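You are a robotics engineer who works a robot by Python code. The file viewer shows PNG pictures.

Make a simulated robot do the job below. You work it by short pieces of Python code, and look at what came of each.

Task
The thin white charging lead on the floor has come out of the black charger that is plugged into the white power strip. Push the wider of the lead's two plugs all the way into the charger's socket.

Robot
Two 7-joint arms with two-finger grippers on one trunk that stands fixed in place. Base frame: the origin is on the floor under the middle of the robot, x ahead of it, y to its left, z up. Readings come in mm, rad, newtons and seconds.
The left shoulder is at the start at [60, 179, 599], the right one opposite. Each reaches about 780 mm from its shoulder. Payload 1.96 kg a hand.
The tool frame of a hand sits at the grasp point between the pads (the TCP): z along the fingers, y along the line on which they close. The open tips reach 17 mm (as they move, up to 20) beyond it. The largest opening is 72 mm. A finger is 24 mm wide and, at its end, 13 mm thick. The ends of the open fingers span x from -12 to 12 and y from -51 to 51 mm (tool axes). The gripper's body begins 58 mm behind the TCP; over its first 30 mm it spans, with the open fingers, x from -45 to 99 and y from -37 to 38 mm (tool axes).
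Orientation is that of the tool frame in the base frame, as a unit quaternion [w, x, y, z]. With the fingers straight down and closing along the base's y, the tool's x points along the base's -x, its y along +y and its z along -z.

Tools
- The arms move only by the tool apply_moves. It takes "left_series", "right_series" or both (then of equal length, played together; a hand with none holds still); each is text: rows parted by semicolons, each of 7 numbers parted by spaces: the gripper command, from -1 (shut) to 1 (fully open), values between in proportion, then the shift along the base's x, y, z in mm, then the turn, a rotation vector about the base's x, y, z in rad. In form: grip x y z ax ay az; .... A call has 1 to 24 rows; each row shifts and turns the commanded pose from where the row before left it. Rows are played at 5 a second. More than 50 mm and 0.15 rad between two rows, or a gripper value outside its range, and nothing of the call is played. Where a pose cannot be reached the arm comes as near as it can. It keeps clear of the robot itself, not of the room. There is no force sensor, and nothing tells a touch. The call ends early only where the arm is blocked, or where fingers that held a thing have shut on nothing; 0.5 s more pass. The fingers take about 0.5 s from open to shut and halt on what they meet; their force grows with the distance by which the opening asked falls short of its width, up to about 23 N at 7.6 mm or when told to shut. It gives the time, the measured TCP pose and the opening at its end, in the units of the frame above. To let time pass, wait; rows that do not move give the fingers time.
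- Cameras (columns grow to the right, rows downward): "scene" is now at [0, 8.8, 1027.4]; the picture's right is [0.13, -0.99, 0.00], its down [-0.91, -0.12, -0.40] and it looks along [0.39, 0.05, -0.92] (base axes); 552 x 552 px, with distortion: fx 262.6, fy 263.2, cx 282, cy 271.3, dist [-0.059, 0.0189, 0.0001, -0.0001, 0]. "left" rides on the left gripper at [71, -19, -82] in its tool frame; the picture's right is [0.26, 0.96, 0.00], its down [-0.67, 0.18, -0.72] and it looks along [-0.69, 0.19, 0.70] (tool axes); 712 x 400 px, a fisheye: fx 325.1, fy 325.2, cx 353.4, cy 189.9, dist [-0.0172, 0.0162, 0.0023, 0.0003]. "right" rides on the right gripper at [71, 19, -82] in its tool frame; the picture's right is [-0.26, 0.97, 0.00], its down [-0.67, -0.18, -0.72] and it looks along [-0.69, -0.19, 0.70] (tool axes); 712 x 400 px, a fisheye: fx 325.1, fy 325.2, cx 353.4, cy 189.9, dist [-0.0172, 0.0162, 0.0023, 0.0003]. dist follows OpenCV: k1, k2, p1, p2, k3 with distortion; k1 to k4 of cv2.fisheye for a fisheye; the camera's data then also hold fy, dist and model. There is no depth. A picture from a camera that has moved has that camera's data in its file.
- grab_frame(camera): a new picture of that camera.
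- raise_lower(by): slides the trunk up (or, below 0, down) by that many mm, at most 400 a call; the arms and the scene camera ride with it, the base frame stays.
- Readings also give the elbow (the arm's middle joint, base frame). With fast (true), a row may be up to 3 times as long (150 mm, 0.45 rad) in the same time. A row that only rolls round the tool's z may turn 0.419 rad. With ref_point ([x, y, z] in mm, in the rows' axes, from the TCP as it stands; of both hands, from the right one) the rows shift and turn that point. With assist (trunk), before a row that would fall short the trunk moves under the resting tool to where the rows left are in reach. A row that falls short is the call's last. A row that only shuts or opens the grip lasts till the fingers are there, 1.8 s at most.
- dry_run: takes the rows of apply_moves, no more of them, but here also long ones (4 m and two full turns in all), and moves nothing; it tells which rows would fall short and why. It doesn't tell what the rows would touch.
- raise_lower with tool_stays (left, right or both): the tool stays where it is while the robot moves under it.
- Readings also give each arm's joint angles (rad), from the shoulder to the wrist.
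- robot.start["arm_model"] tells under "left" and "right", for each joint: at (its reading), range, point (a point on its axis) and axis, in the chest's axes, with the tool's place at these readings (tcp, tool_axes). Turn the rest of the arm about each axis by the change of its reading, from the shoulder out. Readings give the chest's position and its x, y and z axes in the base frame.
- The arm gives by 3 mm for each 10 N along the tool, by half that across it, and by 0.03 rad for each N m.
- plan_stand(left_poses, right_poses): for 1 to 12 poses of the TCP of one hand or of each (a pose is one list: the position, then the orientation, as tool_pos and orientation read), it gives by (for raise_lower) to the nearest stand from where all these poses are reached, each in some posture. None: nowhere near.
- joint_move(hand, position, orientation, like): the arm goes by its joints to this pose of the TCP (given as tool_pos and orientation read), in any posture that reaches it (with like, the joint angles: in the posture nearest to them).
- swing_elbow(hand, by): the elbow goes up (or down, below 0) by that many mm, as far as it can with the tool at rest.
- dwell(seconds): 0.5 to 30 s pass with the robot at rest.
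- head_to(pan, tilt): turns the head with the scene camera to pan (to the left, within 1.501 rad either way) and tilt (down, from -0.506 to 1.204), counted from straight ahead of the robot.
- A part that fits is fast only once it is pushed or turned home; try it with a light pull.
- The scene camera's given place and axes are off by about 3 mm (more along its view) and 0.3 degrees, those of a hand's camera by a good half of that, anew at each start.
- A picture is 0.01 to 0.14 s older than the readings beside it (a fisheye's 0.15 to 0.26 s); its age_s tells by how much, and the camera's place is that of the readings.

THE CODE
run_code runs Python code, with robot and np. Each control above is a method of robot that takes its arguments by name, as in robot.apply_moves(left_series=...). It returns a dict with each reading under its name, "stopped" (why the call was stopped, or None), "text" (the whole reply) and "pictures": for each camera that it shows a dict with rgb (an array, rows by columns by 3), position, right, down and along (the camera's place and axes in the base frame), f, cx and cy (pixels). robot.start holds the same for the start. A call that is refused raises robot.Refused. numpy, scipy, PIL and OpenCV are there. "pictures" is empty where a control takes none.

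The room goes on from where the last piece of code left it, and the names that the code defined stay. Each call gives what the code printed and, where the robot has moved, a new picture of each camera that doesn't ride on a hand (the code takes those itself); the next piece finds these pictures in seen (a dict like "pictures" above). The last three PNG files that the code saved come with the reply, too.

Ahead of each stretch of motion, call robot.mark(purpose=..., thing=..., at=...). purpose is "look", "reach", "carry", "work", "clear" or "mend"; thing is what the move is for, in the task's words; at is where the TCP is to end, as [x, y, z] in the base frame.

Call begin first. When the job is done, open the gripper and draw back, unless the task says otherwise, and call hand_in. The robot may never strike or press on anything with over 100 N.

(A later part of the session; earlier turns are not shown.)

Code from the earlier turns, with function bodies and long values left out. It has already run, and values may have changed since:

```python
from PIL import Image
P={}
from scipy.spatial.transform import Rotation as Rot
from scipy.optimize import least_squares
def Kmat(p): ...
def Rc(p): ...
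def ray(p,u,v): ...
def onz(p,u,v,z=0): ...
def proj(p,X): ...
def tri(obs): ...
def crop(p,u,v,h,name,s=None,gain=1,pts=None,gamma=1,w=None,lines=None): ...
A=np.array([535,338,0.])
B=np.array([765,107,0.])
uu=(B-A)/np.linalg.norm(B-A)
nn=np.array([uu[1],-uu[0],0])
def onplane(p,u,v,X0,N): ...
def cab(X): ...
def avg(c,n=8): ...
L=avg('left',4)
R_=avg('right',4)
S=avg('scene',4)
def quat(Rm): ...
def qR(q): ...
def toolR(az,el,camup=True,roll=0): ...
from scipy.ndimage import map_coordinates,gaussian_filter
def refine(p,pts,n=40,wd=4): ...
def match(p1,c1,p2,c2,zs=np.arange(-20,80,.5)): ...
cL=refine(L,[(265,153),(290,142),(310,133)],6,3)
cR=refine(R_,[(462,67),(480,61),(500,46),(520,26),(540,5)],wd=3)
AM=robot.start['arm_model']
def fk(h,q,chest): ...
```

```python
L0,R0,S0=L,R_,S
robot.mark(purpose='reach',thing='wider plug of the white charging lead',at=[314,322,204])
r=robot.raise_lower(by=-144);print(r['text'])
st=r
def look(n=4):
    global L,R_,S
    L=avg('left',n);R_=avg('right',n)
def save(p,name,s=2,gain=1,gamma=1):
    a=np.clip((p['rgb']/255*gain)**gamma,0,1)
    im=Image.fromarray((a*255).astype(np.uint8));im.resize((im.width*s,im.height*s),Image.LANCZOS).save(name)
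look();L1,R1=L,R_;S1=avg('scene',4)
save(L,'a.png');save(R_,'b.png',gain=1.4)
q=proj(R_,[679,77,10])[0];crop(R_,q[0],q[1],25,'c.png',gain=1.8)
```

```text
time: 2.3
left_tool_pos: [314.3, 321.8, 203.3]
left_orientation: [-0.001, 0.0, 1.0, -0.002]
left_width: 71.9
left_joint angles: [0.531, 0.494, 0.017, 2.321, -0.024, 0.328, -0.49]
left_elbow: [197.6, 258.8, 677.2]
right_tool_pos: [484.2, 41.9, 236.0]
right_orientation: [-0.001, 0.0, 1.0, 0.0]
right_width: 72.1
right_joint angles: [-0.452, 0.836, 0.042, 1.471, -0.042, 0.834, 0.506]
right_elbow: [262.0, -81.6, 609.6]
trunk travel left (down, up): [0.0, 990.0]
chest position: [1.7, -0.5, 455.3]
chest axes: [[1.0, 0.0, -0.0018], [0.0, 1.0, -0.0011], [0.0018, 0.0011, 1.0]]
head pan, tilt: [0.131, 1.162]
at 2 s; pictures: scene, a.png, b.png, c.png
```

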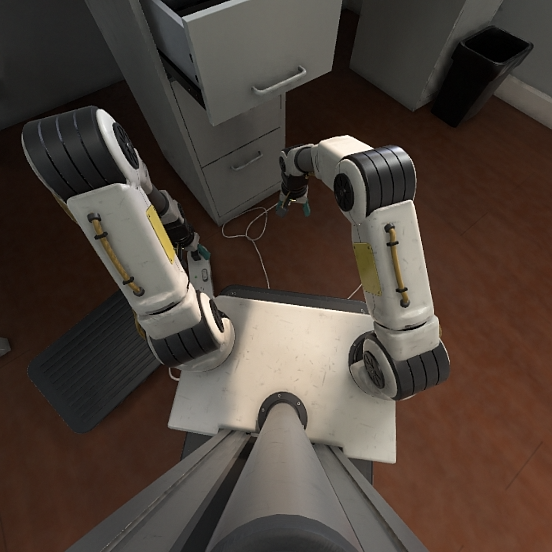

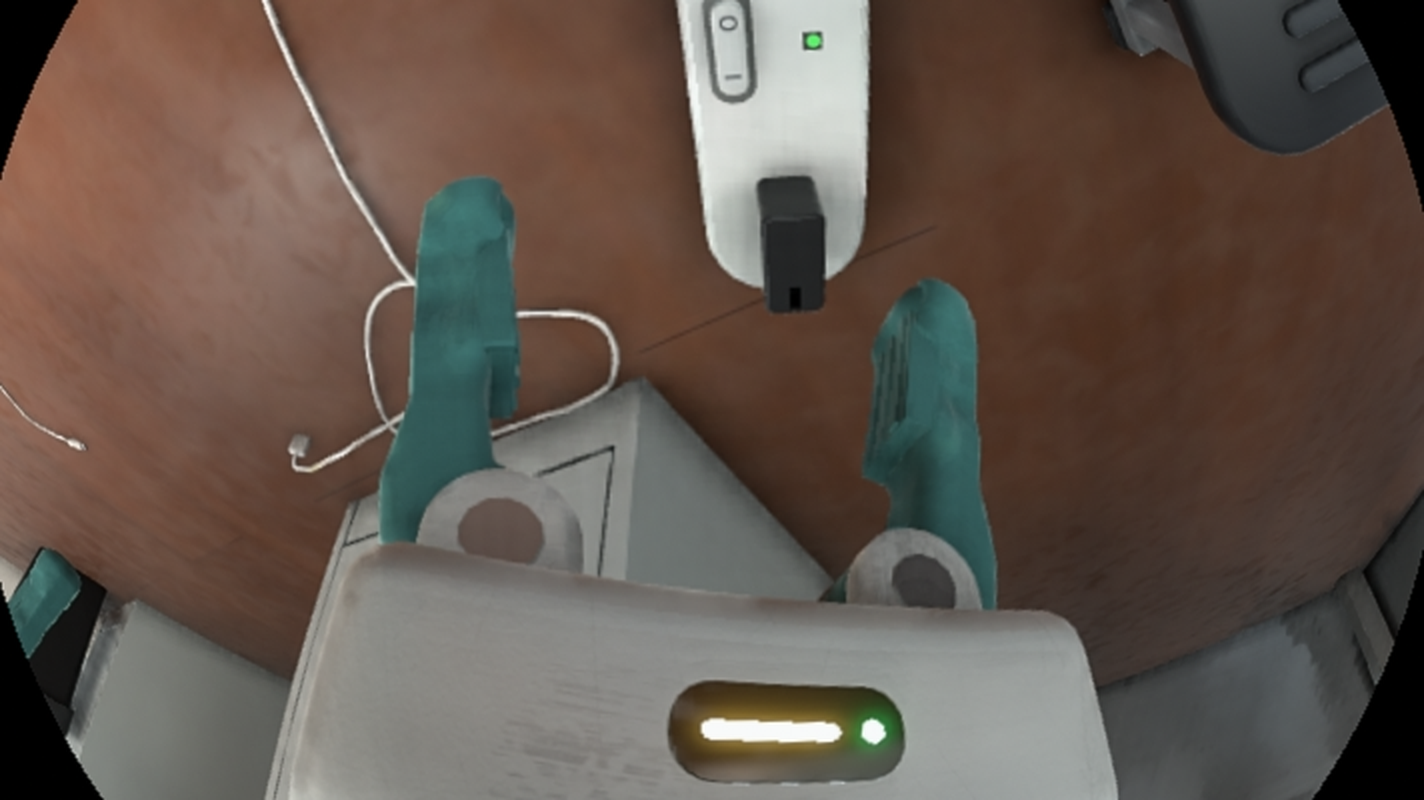

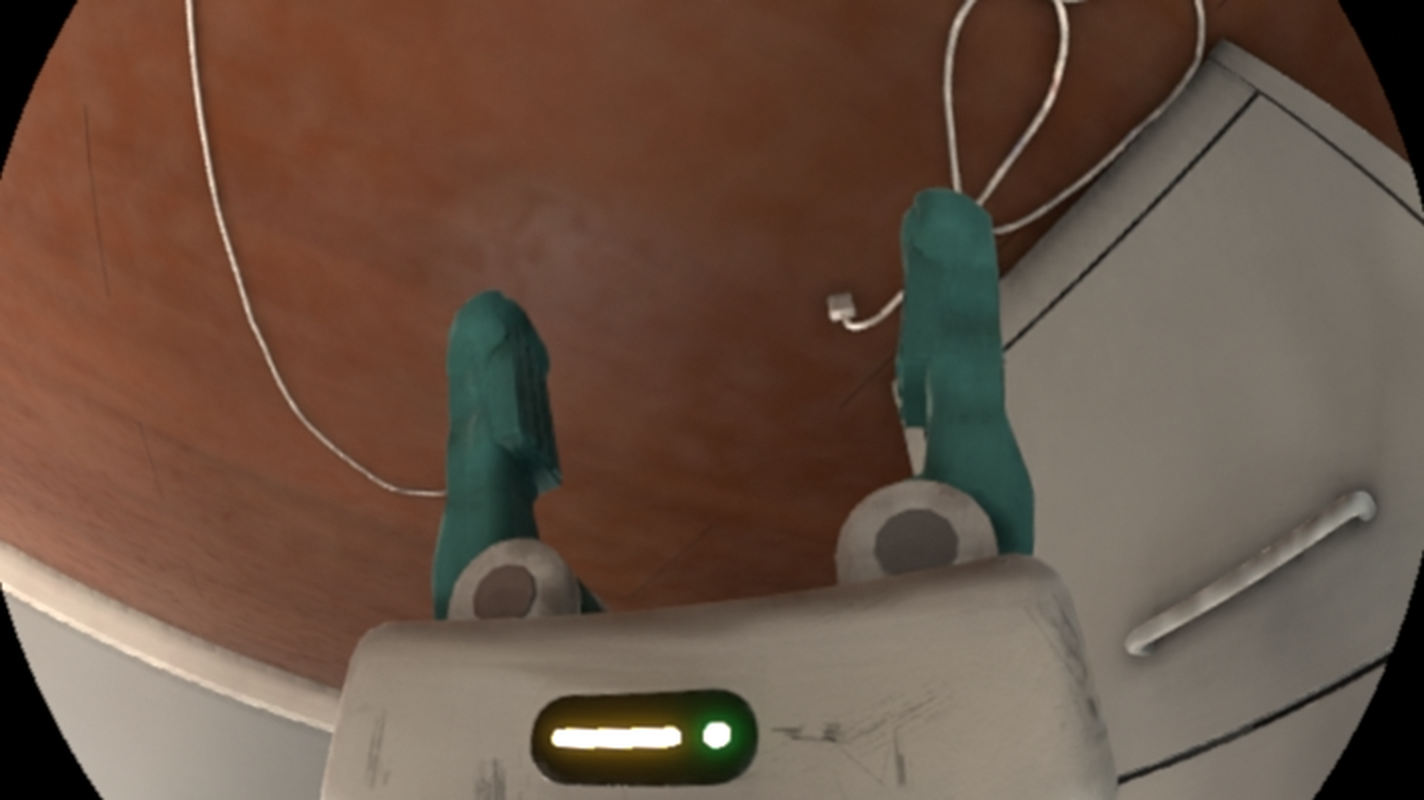

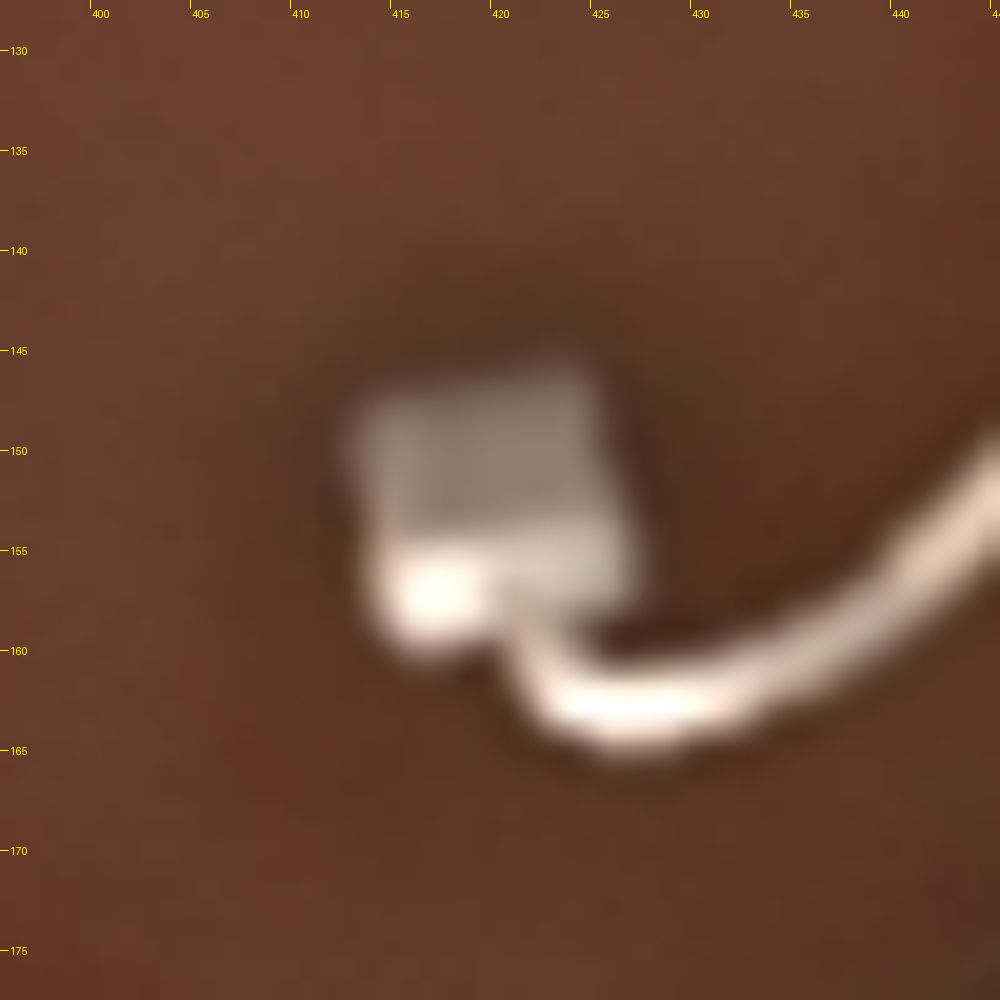

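```python
crop(L1,152,225,22,'a.png',gain=1.2)
crop(L1,396,123,42,'b.png',gain=2.2,gamma=.7)
crop(S1,250,225,45,'c.png',gain=1.6,gamma=.8)
print(tri([(R1,414,147.5),(R0,400.2,93)]),tri([(R1,424.5,146),(R0,409.7,91.5)]))
print(tri([(R1,417.5,157),(R0,403,99.7)]))
print(tri([(R1,426,163),(R0,410,103)]))
```

```text
(array([672.953,  69.685,   2.716]), [np.float64(0.5135657968655299), np.float64(0.5135657968655531)]) (array([673.982,  84.134,   2.323]), [np.float64(1.5549553884342717), np.float64(1.5549553884342364)])
(array([679.553,  71.611,  14.14 ]), [np.float64(0.5380484429972087), np.float64(0.5380484429972192)])
(array([680.373,  80.598,  26.897]), [np.float64(0.9482211120992741), np.float64(0.9482211120992682)])
at 2 s; pictures: a.png, b.png, c.png
```

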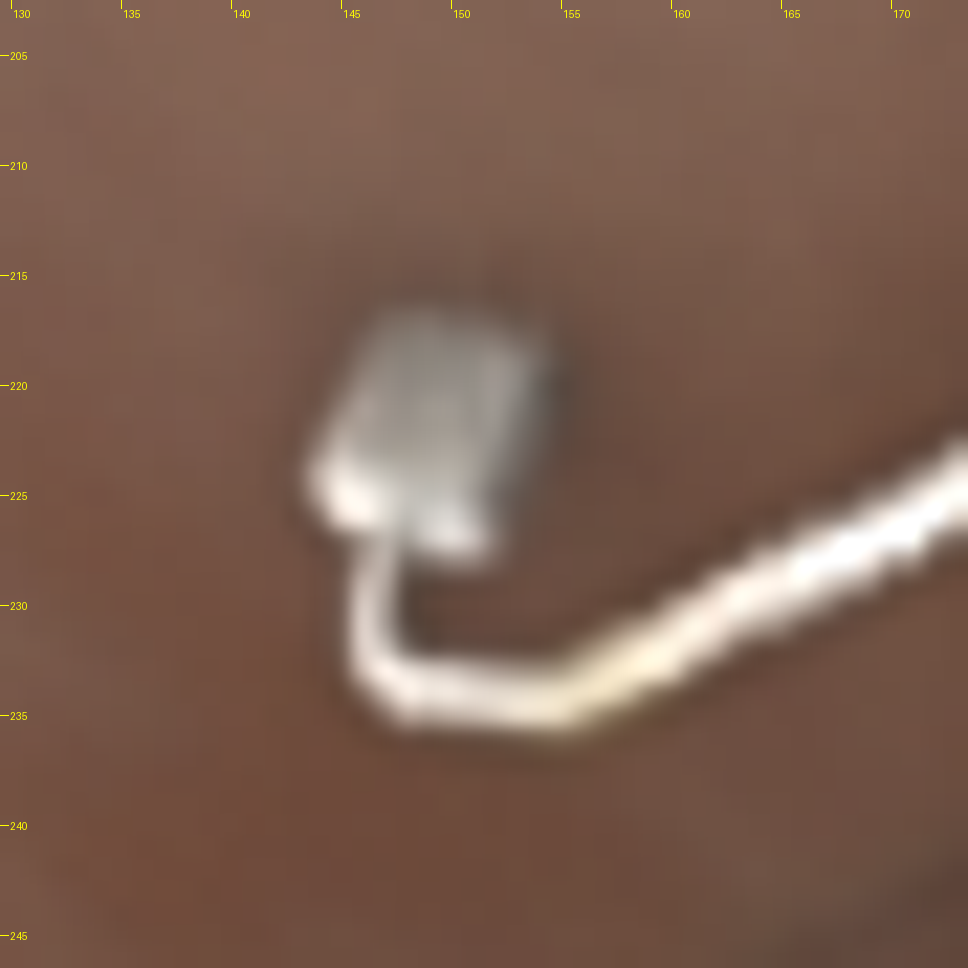

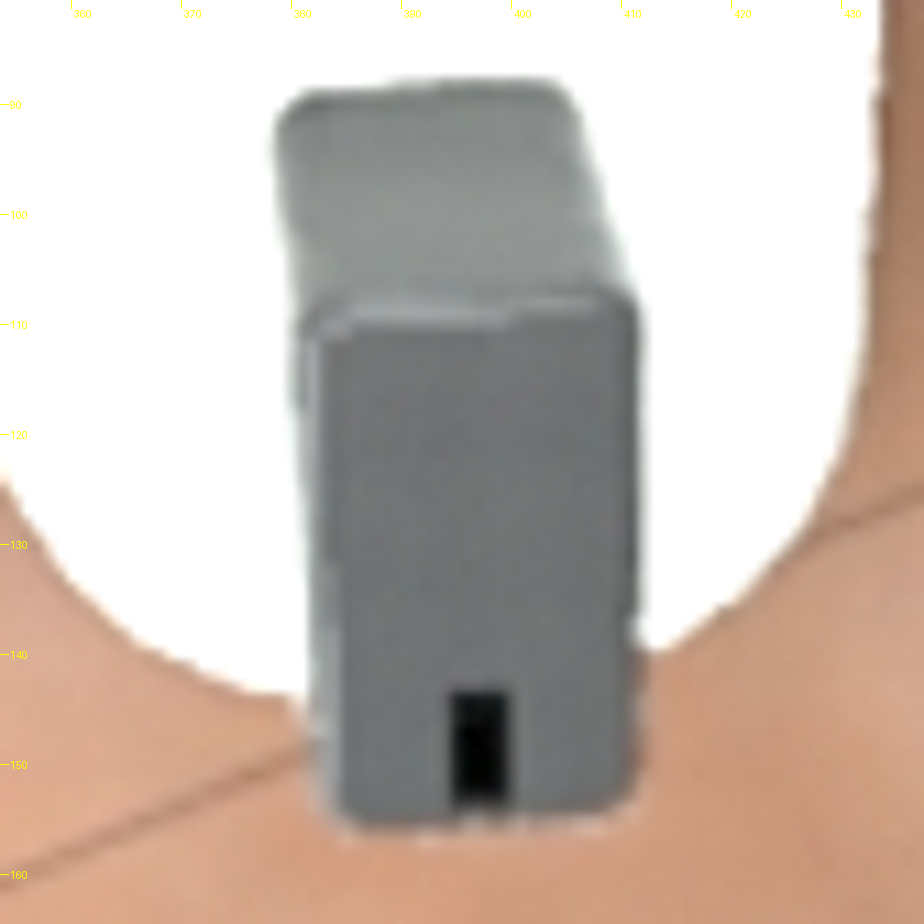

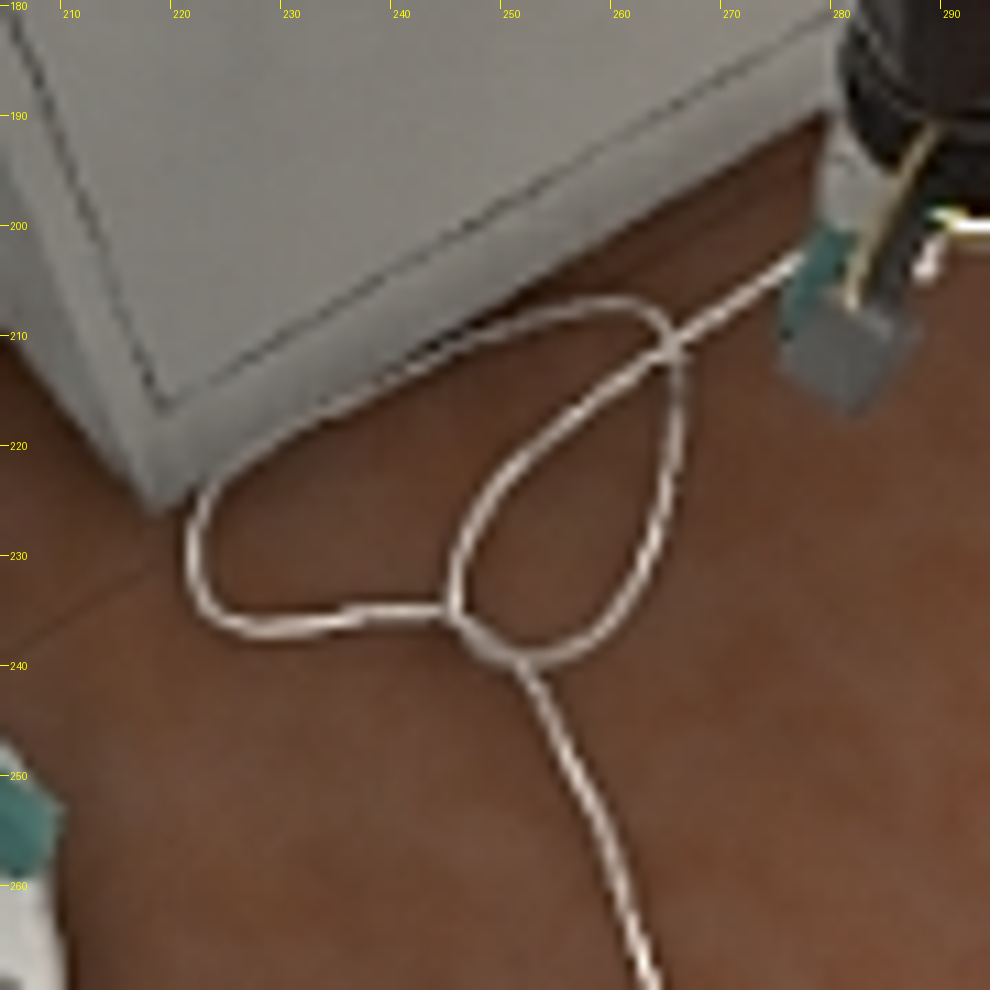

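```python
for a,b in [((384.5,76.8),(397.2,148.4)),((372.5,47),(381.5,109.5)),((393.5,45.5),(411.5,107.7)),((385,82.8),(397,155.8)),((380,36.6),(392,88.3))]:
    print(tri([(L0,*a),(L1,*b)]))
print('drawer',[cab(tri([(S0,*a),(S1,*b)])[0]) for a,b in [((228,179),(212,125)),((322,128),(332,70)),((263,156),(257,95)),((301,135),(305,71))]])
def pose(h,s=None):
    s=s or st; return np.array(s[h+'_tool_pos'],float),qR(s[h+'_orientation'])
def row(g,dp,dr): return '%.3f %.2f %.2f %.2f %.5f %.5f %.5f'%(g,*dp,*dr)
def longrows(h,wps,g=1):
    p,Rm=pose(h);rows=[]
    for q,Rq in wps:
        q=np.array(q,float);rows.append(row(g,q-p,Rot.from_matrix(Rq@Rm.T).as_rotvec()));p,Rm=q,Rq
    return ';'.join(rows)
rr=longrows('right',[([400,-180,250],pose('right')[1])]*3)
for cu in (False,True):
  for el in (35,40):
    for az in (-8,):
        Rt=toolR(az,el,cu)
        Rmid=toolR(-90,80,True) if cu else toolR(0,70,False)
        r=robot.dry_run(left_series=longrows('left',[([400,220,200],Rmid),([560,100,110],Rt),([668,78,20],Rt)]),right_series=rr);print(cu,el,az,r['text'])
```

```text
(array([404.112, 386.478,  62.119]), [np.float64(0.7041614014030108), np.float64(0.7041614014030486)])
(array([370.534, 360.875,  60.918]), [np.float64(0.6589670881452697), np.float64(0.6589670881453792)])
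(array([361.053, 383.392,  62.392]), [np.float64(0.46208881372891164), np.float64(0.46208881372904964)])
(array([412.202, 389.555,  61.866]), [np.float64(0.46894944833585517), np.float64(0.46894944833595986)])
(array([364.669, 370.854,  29.194]), [np.float64(0.907258495644418), np.float64(0.907258495644583)])
drawer [array([ 21.151, 182.549, 549.74 ]), array([316.121, 185.502, 549.364]), array([114.613, 198.299, 577.377]), array([222.531, 205.398, 586.255])]
False 35 -8 every row is in reach
False 40 -8 every row is in reach
True 35 -8 every row is in reach
True 40 -8 every row is in reach
at 2 s; pictures: scene
```

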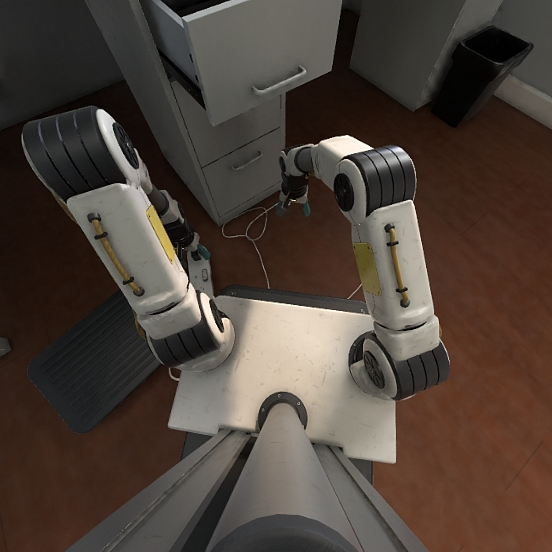

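```python
from scipy.spatial.transform import Slerp
CMD={h:list(pose(h)) for h in ('left','right')}
G={'left':1.,'right':1.}
def ss(t): t=np.clip(t,0,1);return t*t*(3-2*t)
def slerp(Ra,Rb,t): return Rot.from_rotvec(Rot.from_matrix(Rb@Ra.T).as_rotvec()*t).as_matrix()@Ra
def series(h,path):
    p,Rm=CMD[h];rows=[]
    for q,Rq,g in path:
        q=np.array(q,float);rows.append(row(g,q-p,Rot.from_matrix(Rq@Rm.T).as_rotvec()));p,Rm=q,Rq
    return ';'.join(rows)
def line(h,q,Rq=None,n=5,g=None,ease=True,start=None):
    p,Rm=start or CMD[h];Rq=Rm if Rq is None else Rq;g=G[h] if g is None else g;q=np.array(q,float)
    ts=np.arange(1,n+1)/n
    if ease: ts=ss(ts)
    return [(p+(q-p)*t,slerp(Rm,Rq,t),g) for t in ts]
def go(left=None,right=None,dry=False,**kw):
    global st
    d={h:list(p) for h,p in (('left',left),('right',right)) if p}
    n=max(len(p) for p in d.values())
    for h in d: d[h]+= [d[h][-1]]*(n-len(d[h]))
    a={h+'_series':series(h,p) for h,p in d.items()}
    if dry:
        for h in a:
            M=np.array([[float(x) for x in r.split()] for r in a[h].split(';')]);print(h,len(M),np.linalg.norm(M[:,1:4],axis=1).max(),np.linalg.norm(M[:,4:],axis=1).max())
        print(robot.dry_run(**a)['text']);return
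    st=robot.apply_moves(**a,**kw);print(st['text'])
    for h in d:
        CMD[h]=[np.array(d[h][-1][0],float),d[h][-1][1]];G[h]=d[h][-1][2]
        p,Rm=pose(h);print(h,'err',p-CMD[h][0],Rot.from_matrix(Rm@CMD[h][1].T).as_rotvec())
    return st
p0,Rl0=CMD['left']
pre=np.array([632,77,42.])
pl=[]
for i in range(1,25):
    t=i/24; w=0.85*t+0.15*ss(t)
    pl.append((p0+(pre-p0)*ss(t),toolR(0,90-55*w,False,roll=-180*w),1-1.2*min(1,t*1.3)))
print(pl[11][1],pl[-1][1])
pr=line('right',[450,-100,135],toolR(70,70,False),n=14)
go(pl,pr,dry=True)
Rg=toolR(0,35)
w=[pl[5],pl[11],pl[17],pl[23],([650,77,19],Rg,-.2),([670,77,18],Rg,-.2),([665,77,60],Rg,-.2),([520,100,140],toolR(-20,35),-.2),([430,300,130],toolR(-50,35),-.2),([400,395,110],toolR(-69.4,35),-.2),([400,395,78],toolR(-69.4,35),-.2)]
go(w,[pr[-1]],dry=True)
```

```text
[[-0.    -0.887  0.462]
 [-1.     0.     0.   ]
 [-0.    -0.462 -0.887]] [[ 0.574 -0.     0.819]
 [-0.    -1.     0.   ]
 [ 0.819 -0.    -0.574]]
left_series 24 26.953799361129036 0.1470594713032792
right_series 24 18.88973530783319 0.13460706147895807
every row is in reach
left_series 11 219.5449840010015 0.8652854875704319
right_series 11 177.5 1.2649573975830173
left hand would fall short: row 10, 11 (row 10: joint 6 at its end (1 is at the shoulder); short by 27.0 mm and 0.087 rad; another posture of the arm reaches the last pose; with assist the robot looks for a place from which the rows are in reach)
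at 2 s; pictures: scene
```

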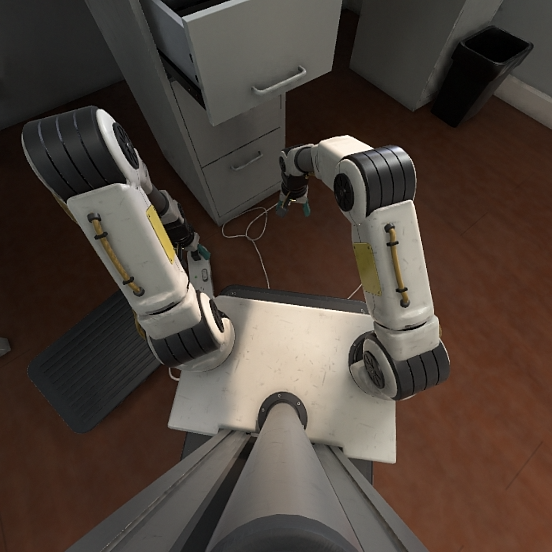

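```python
def ik(h,pos,Rm,q0,chest=None,elbow=None,w=1.0):
    chest=np.array(st['chest position']) if chest is None else np.array(chest)
    rg=np.array(AM[h]['range']);q0=np.clip(q0,rg[:,0]+1e-3,rg[:,1]-1e-3)
    def f(q):
        p,Rq,pts=fk(h,q,chest)
        return np.r_[p-pos,200*Rot.from_matrix(Rq@Rm.T).as_rotvec(),w*(q-q0)]
    s=least_squares(f,q0,bounds=(rg[:,0],rg[:,1]));return s.x,np.linalg.norm(s.fun[:6]),fk(h,s.x,chest)[2][3]
def tst(el,sgn,azf):
    Rg=toolR(0,el)
    w=[(p0+(pre-p0)*ss(t),toolR(0,90-(90-el)*t,False,roll=sgn*180*t),0) for t in (.25,.5,.75,1)]
    f=np.array([np.cos(np.radians(azf)),np.sin(np.radians(azf)),0])
    w+=[([650,77,19],Rg,-.2),([671,77,18],Rg,-.2),([665,77,60],Rg,-.2),([520,100,140],toolR(azf*.3,el),-.2),([430,300,130],toolR(azf*.7,el),-.2),(np.array([404,386,110])-7*f,toolR(azf,el),-.2),(np.array([404,386,76])-7*f,toolR(azf,el),-.2)]
    print(el,sgn,azf,robot.dry_run(left_series=series('left',w),right_series=series('right',[pr[-1]]*len(w)))['text'])
for el in (35,42,48,54):
    for sgn in (-1,1):
        for azf in (-69.4,110.6): tst(el,sgn,azf)
print('footrest',tri([(L0,555,13),(L1,642,76)]),tri([(S0,110,425),(S1,73,433)]),tri([(S0,66,372),(S1,26,368)]))
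```

```text
35 -1 -69.4 left hand would fall short: row 10, 11 (row 10: joint 6 at its end (1 is at the shoulder); short by 22.0 mm and 0.087 rad; another posture of the arm reaches the last pose; with assist the robot looks for a place from which the rows are in reach)
35 -1 110.6 every row is in reach
35 1 -69.4 every row is in reach
35 1 110.6 left hand would fall short: row 9 (row 9: the arm would meet the robot's body; short by 211.0 mm and 0.75 rad; another posture of the arm reaches the last pose; with assist the robot looks for a place from which the rows are in reach)
42 -1 -69.4 left hand would fall short: row 10, 11 (row 10: joint 6 at its end (1 is at the shoulder); short by 5.0 mm and 0.017 rad; another posture of the arm reaches the last pose; with assist the robot looks for a place from which the rows are in reach)
42 -1 110.6 every row is in reach
42 1 -69.4 every row is in reach
42 1 110.6 every row is in reach
48 -1 -69.4 every row is in reach
48 -1 110.6 every row is in reach
48 1 -69.4 every row is in reach
48 1 110.6 every row is in reach
54 -1 -69.4 every row is in reach
54 -1 110.6 every row is in reach
54 1 -69.4 every row is in reach
54 1 110.6 every row is in reach
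footrest (array([242.854, 521.997, 114.055]), [np.float64(0.015668405354777235), np.float64(0.015668405354803187)]) (array([-178.599,  479.283,  190.936]), [np.float64(0.9054542995013319), np.float64(0.9054542995012672)]) (array([-63.688, 692.453, 161.798]), [np.float64(2.2275435740089247), np.float64(2.227543574008935)])
at 2 s; pictures: scene
```

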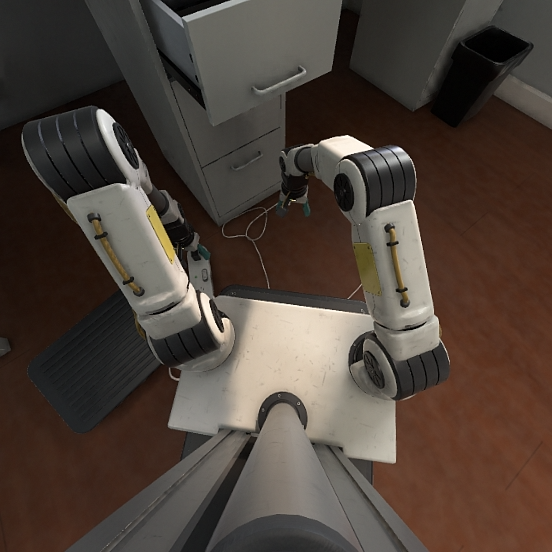

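```python
EL=42
pre=np.array([634,77,42.])
pl=[]
for i in range(1,25):
    t=i/24; w=0.85*t+0.15*ss(t)
    pl.append((p0+(pre-p0)*np.array([ss(t)**1.2,ss(t*1.25),ss(t)**1.2]),toolR(0,90-(90-EL)*w,False,roll=180*w),1-1.2*min(1,t*1.3)))
print([round(min(cab(p+Rm@np.array(c))[1] for c in [(99,38,-58),(99,-38,-58),(99,38,-110),(99,-38,-110),(0,51,17),(0,-51,17)])) for p,Rm,g in pl])
go(pl,pr,dry=True)
robot.mark(purpose='reach',thing='wider plug of the white charging lead',at=pre.tolist())
go(pl,pr)
look();L2,R2=L,R_
save(L,'a.png');save(R_,'b.png',gain=1.3)
q=proj(L,[677,77,10])[0];crop(L,q[0],q[1],60,'c.png',gain=1.2)
```

```text
[129, 127, 127, 127, 129, 131, 133, 136, 131, 123, 116, 110, 105, 101, 98, 96, 95, 85, 75, 67, 63, 62, 64, 69]
left_series 24 29.450638363200206 0.1455572059363603
right_series 24 18.88973530783319 0.13460706147895807
every row is in reach
time: 8.2
left_tool_pos: [633.1, 76.5, 41.3]
left_orientation: [0.0, 0.914, -0.001, 0.406]
left_width: 30.1
left_joint angles: [-0.785, 1.806, -0.888, 1.127, -0.26, -0.302, -1.648]
left_elbow: [260.2, 16.7, 373.0]
right_tool_pos: [450.9, -100.0, 136.2]
right_orientation: [0.144, -0.563, 0.807, 0.102]
right_width: 72.1
right_joint angles: [0.456, 1.009, 0.546, 1.915, -0.459, 0.243, -0.934]
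right_elbow: [286.9, -270.8, 576.4]
left joints allow a turn about the tool's z of: [0.349, -5.76]
right joints allow a turn about the tool's z of: [5.236, -2.618]
trunk travel left (down, up): [0.0, 990.0]
chest position: [1.0, -0.7, 455.2]
chest axes: [[1.0, 0.0, -0.0024], [0.0, 1.0, 0.0007], [0.0024, -0.0007, 1.0]]
head pan, tilt: [0.131, 1.162]
left err [-0.9 -0.5 -0.7] [ 0.001  0.002 -0.002]
right err [0.9 0.  1.2] [ 0.006  0.    -0.003]
at 8 s; pictures: scene, a.png, b.png, c.png
```

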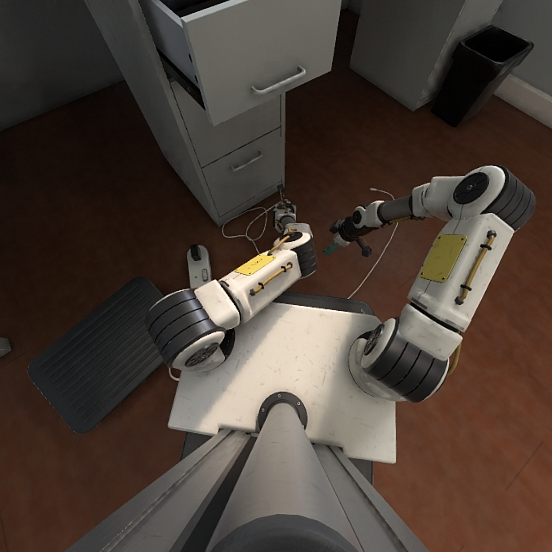

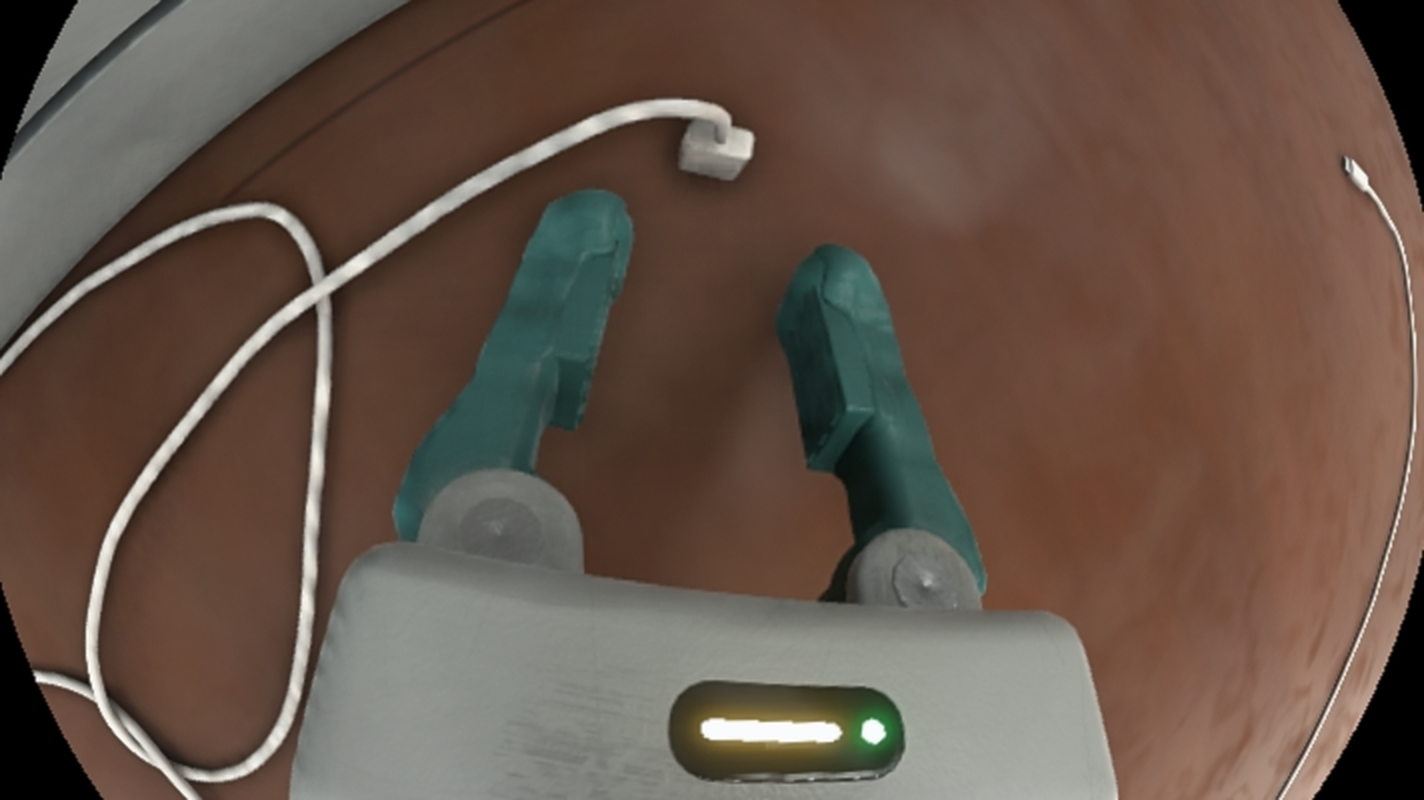

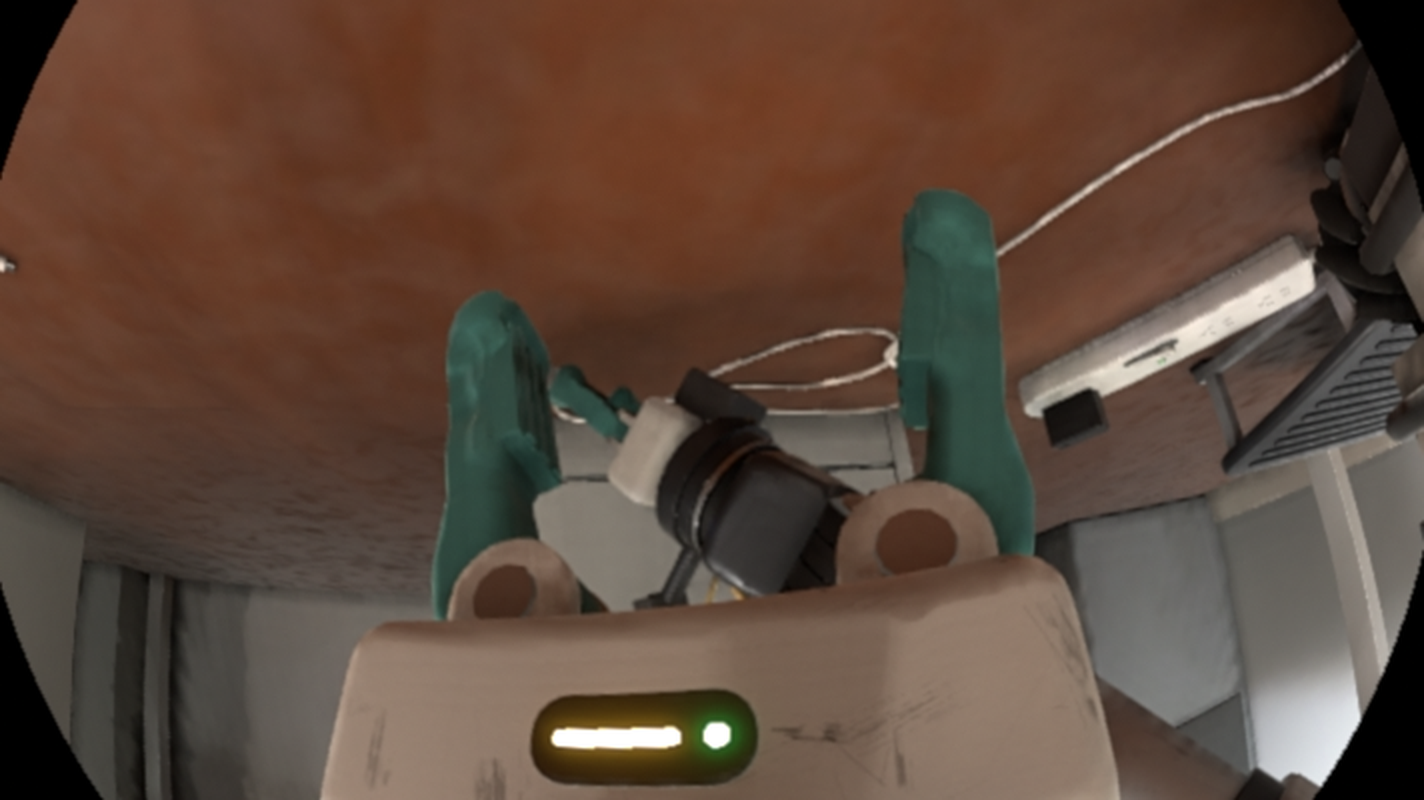

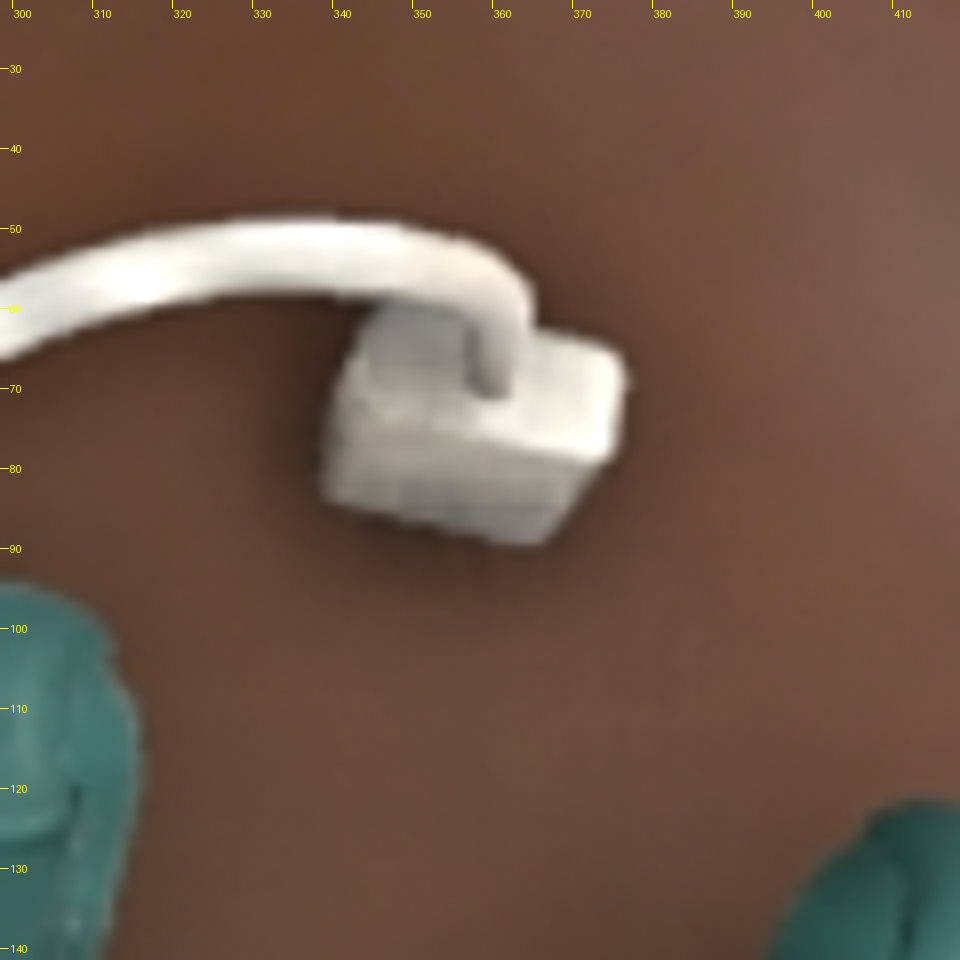

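```python
print('bottom front',onz(L2,339,84,0),onz(L2,366,90,0))
print('top near right',tri([(L2,375,79.5),(R1,414.3,154.7),(L1,143.5,224)]))
print('top near left',tri([(L2,343,73.5),(R1,426.5,153.5)]))
print('top far left',tri([(L2,346,59),(R1,427,157.8),(L1,151.8,228)]))
for uv in [(375,79.5),(343,73.5),(346,59),(377.5,65.5),(359.5,68.5)]: print(uv,onz(L2,*uv,14))
c2=refine(L2,[(357,56),(345,54),(330,54),(310,58),(290,67),(250,86),(215,106),(180,131),(150,152),(125,174)],14,7)
cL1=refine(L1,[(148,234),(154,234.3),(160,232),(173,224),(190,214),(200,208)],30,3)
print(match(L2,c2,L1,cL1))
print('other plug',onz(L2,671,78,3),onz(L2,684,95,3),onz(L2,674,88,3),onz(L2,681,83,3))
crop(R2,295,200,35,'a.png',gain=2.2,gamma=.8)
crop(L2,360,160,100,'b.png',gain=1.8,gamma=.8)
crop(R2,252,195,60,'c.png',gain=2.5,gamma=.8)
```

```text
bottom front [677.649  85.115   0.   ] [677.832  71.53    0.   ]
top near right (array([679.306,  68.905,  11.061]), [np.float64(1.3684498804475933), np.float64(1.7587701242492113), np.float64(1.0570054897840941)])
top near left (array([679.887,  84.111,   9.785]), [np.float64(1.0698497635538438), np.float64(1.0698497635538726)])
top far left (array([686.023,  83.843,  11.724]), [np.float64(1.4766799985630936), np.float64(0.9952143900511335), np.float64(0.5160396067229965)])
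(375, 79.5) [678.489  70.773  14.   ]
(343, 73.5) [677.62   85.481  14.   ]
(346, 59) [685.075  85.511  14.   ]
(377.5, 65.5) [685.768  70.759  14.   ]
(359.5, 68.5) [681.971  78.65   14.   ]
[[681.651  82.408  26.5     0.448]
 [681.144  90.904  26.      0.07 ]
 [677.877  98.774  25.5     0.037]
 [675.925 106.367  19.5     0.016]
 [671.504 113.506  16.5     0.016]
 [666.174 120.418  15.5     0.01 ]
 [660.778 127.303  14.      0.009]
 [656.924 136.041   5.5     0.007]
 [651.127 143.836   2.5     0.012]
 [644.651 151.357   1.      0.018]
 [638.016 159.389  -1.      0.012]
 [630.92  168.033  -4.      0.016]
 [623.855 175.111  -1.      1.079]
 [615.838 178.64    5.5     1.609]]
other plug [ 813.71  -256.826    3.   ] [ 807.983 -294.508    3.   ] [ 803.724 -262.388    3.   ] [ 821.243 -288.977    3.   ]
at 8 s; pictures: a.png, b.png, c.png
```

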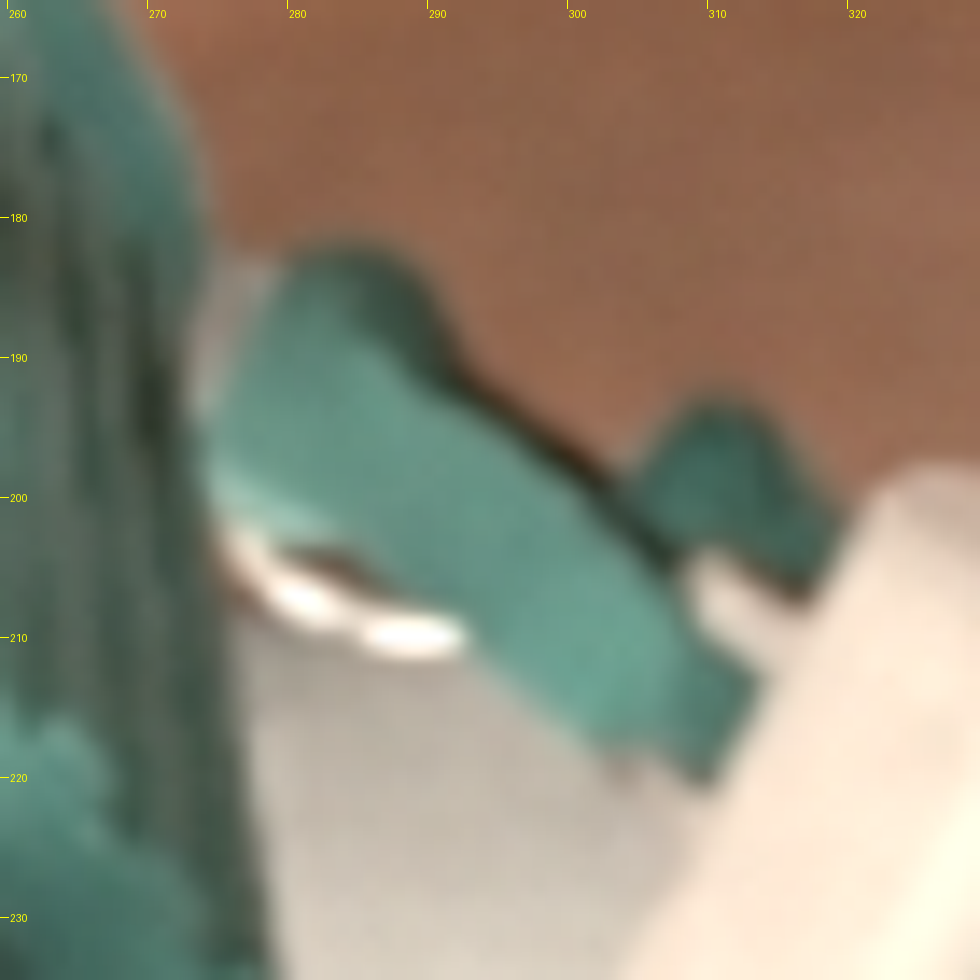

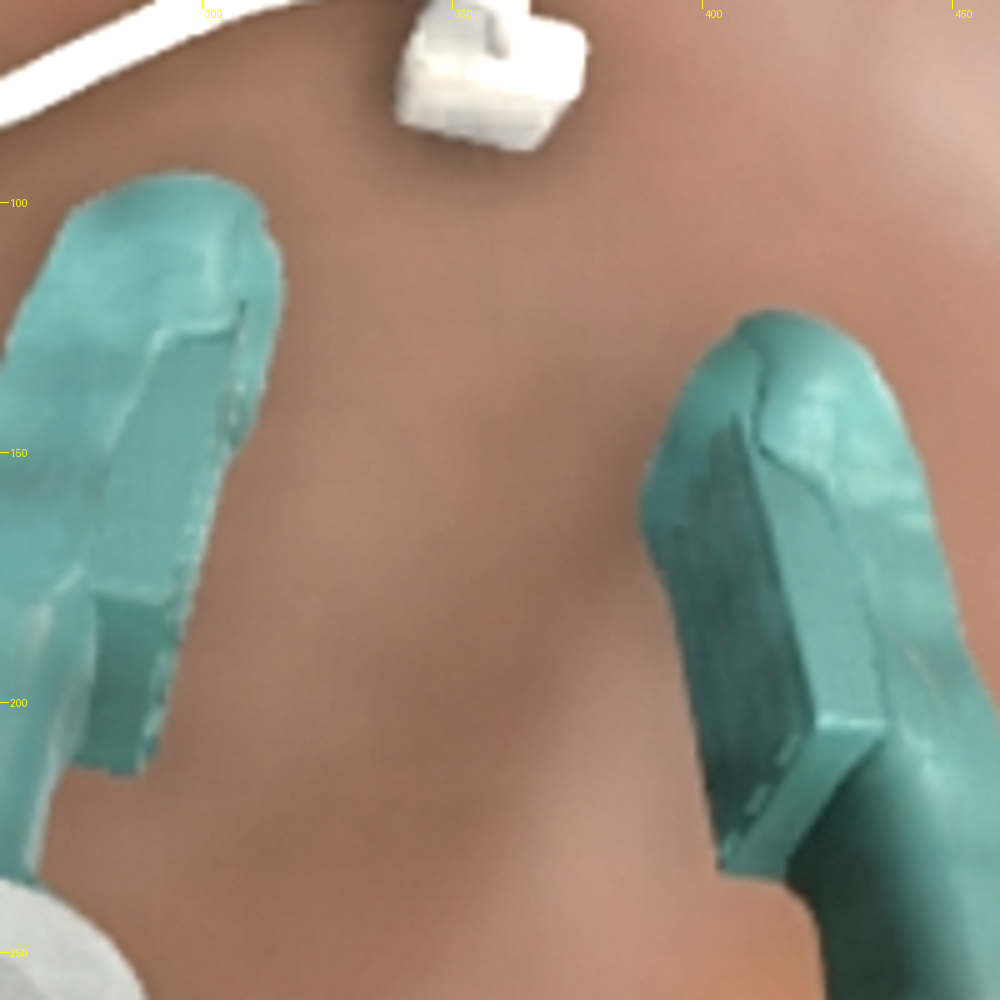

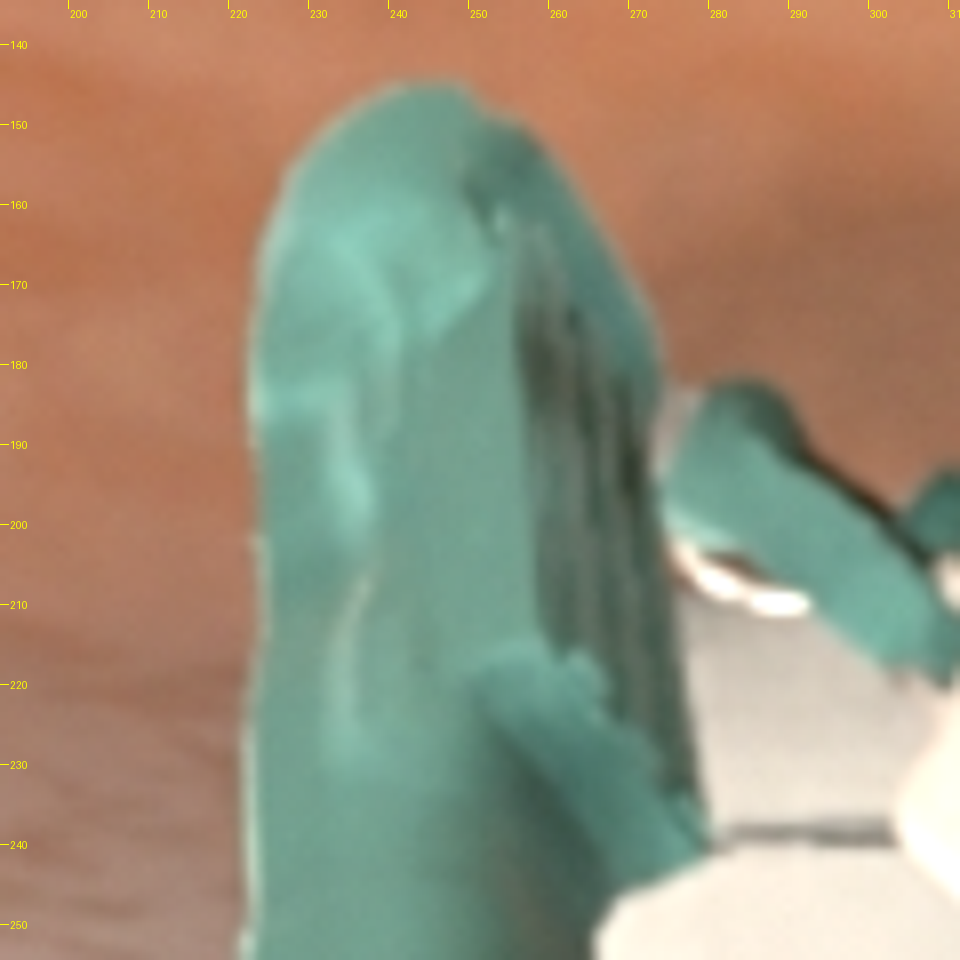

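```python
pL,RL=pose('left')
def totool(X,P=None):
    p,Rm=P or pose('left');return (np.array(X)-p)@Rm
for uv in [(423,203),(403,232),(408,142),(394,168),(387.5,161),(395,140),(406,126)]:
    print('pad+',uv,[totool(onplane(L2,*uv,pL+RL[:,1]*y,RL[:,1])) for y in (13,15,17)])
for uv in [(296,180),(289,214),(308,125),(316,117),(309,147),(312,103)]:
    print('pad-',uv,[totool(onplane(L2,*uv,pL+RL[:,0]*x,RL[:,0])) for x in (-10,10)])
for uv in [(274,197),(277,188),(280,183),(284,181.7),(289,184),(293,191),(303,199),(277,202),(284,204)]:
    X=onplane(R2,*uv,pL+RL[:,1]*22,RL[:,1]);print('sil',uv,totool(X),X-pL)
# symmetric solve
def sym(a,b):
    def f(x): return np.r_[proj(L2,pL+RL@x)[0]-a,proj(L2,pL+RL@(x*[1,-1,1]))[0]-b]
    s=least_squares(f,[0,15,0.]);return s.x,s.fun
print(sym((423,203),(296,180)));print(sym((403,232),(289,214)));print(sym((410,148),(308,125)));print(sym((415,122),(296,94)))
```

```text
pad+ (423, 203) [array([ 15.68 ,  13.   , -25.759]), array([ 12.424,  15.   , -22.448]), array([  9.168,  17.   , -19.137])]
pad+ (403, 232) [array([  1.685,  13.   , -24.98 ]), array([ -2.397,  15.   , -21.624]), array([ -6.479,  17.   , -18.267])]
pad+ (408, 142) [array([14.18 , 13.   ,  2.336]), array([10.836, 15.   ,  7.306]), array([ 7.491, 17.   , 12.276])]
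pad+ (394, 168) [array([ 1.065, 13.   ,  3.69 ]), array([-3.054, 15.   ,  8.74 ]), array([-7.173, 17.   , 13.79 ])]
pad+ (387.5, 161) [array([-3.78 , 13.   , 12.959]), array([-8.184, 15.   , 18.557]), array([-12.589,  17.   ,  24.154])]
pad+ (395, 140) [array([ 5.219, 13.   , 14.895]), array([ 1.346, 15.   , 20.606]), array([-2.528, 17.   , 26.318])]
pad+ (406, 126) [array([15.12, 13.  , 10.3 ]), array([11.832, 15.   , 15.74 ]), array([ 8.543, 17.   , 21.18 ])]
pad- (296, 180) [array([-10.   , -19.774,  -0.322]), array([ 10.   , -20.043, -20.492])]
pad- (289, 214) [array([-10.   , -20.111, -16.016]), array([ 10.   , -20.297, -32.302])]
pad- (308, 125) [array([-10.   , -19.173,  34.093]), array([ 10.   , -19.591,   5.404])]
pad- (316, 117) [array([-10.   , -16.335,  41.566]), array([ 10.   , -17.455,  11.028])]
pad- (309, 147) [array([-10.   , -17.118,  19.28 ]), array([ 10.   , -18.045,  -5.742])]
pad- (312, 103) [array([-10.   , -19.381,  52.908]), array([ 10.   , -19.748,  19.562])]
sil (274, 197) [ 8.265 22.    23.879] [ 23.218 -22.034  -9.894]
sil (277, 188) [-2.465 22.    26.757] [ 18.16  -22.017 -19.785]
sil (280, 183) [-9.366 22.    26.164] [ 13.094 -22.004 -24.508]
sil (284, 181.7) [-13.33   22.     20.719] [  6.397 -21.992 -23.799]
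sil (289, 184) [-14.447  22.     10.805] [ -1.709 -21.982 -17.981]
sil (293, 191) [-10.553  22.     -0.975] [ -7.838 -21.98   -7.194]
sil (303, 199) [ -9.718  22.    -21.288] [-22.351 -21.965   7.043]
sil (277, 202) [10.675 22.    14.716] [ 18.036 -22.031  -1.963]
sil (284, 204) [ 7.394 22.     2.171] [  6.528 -22.015   4.013]
(array([  4.166,  19.972, -14.36 ]), array([-0.126,  0.66 ,  0.117, -0.608]))
(array([-12.974,  20.09 , -13.288]), array([-0.121,  0.768,  0.132, -0.714]))
(array([ 3.917, 19.475, 14.031]), array([ 0.033, -0.137, -0.026,  0.13 ]))
(array([ 0.428, 27.111, 40.113]), array([ 0.033, -0.124, -0.024,  0.118]))
at 8 s; pictures: none, as the robot has not moved
```

```python
S2=avg('scene',8);L2=avg('left',12)
crop(L2,678,88,20,'a.png',gain=1.1)
crop(L1,36,221,15,'b.png',gain=1.1)
crop(S2,378,191,15,'c.png',gain=1.5)
print(L2['position'])
```

```text
[619.9  97.3 148.7]
at 8 s; pictures: a.png, b.png, c.png
```

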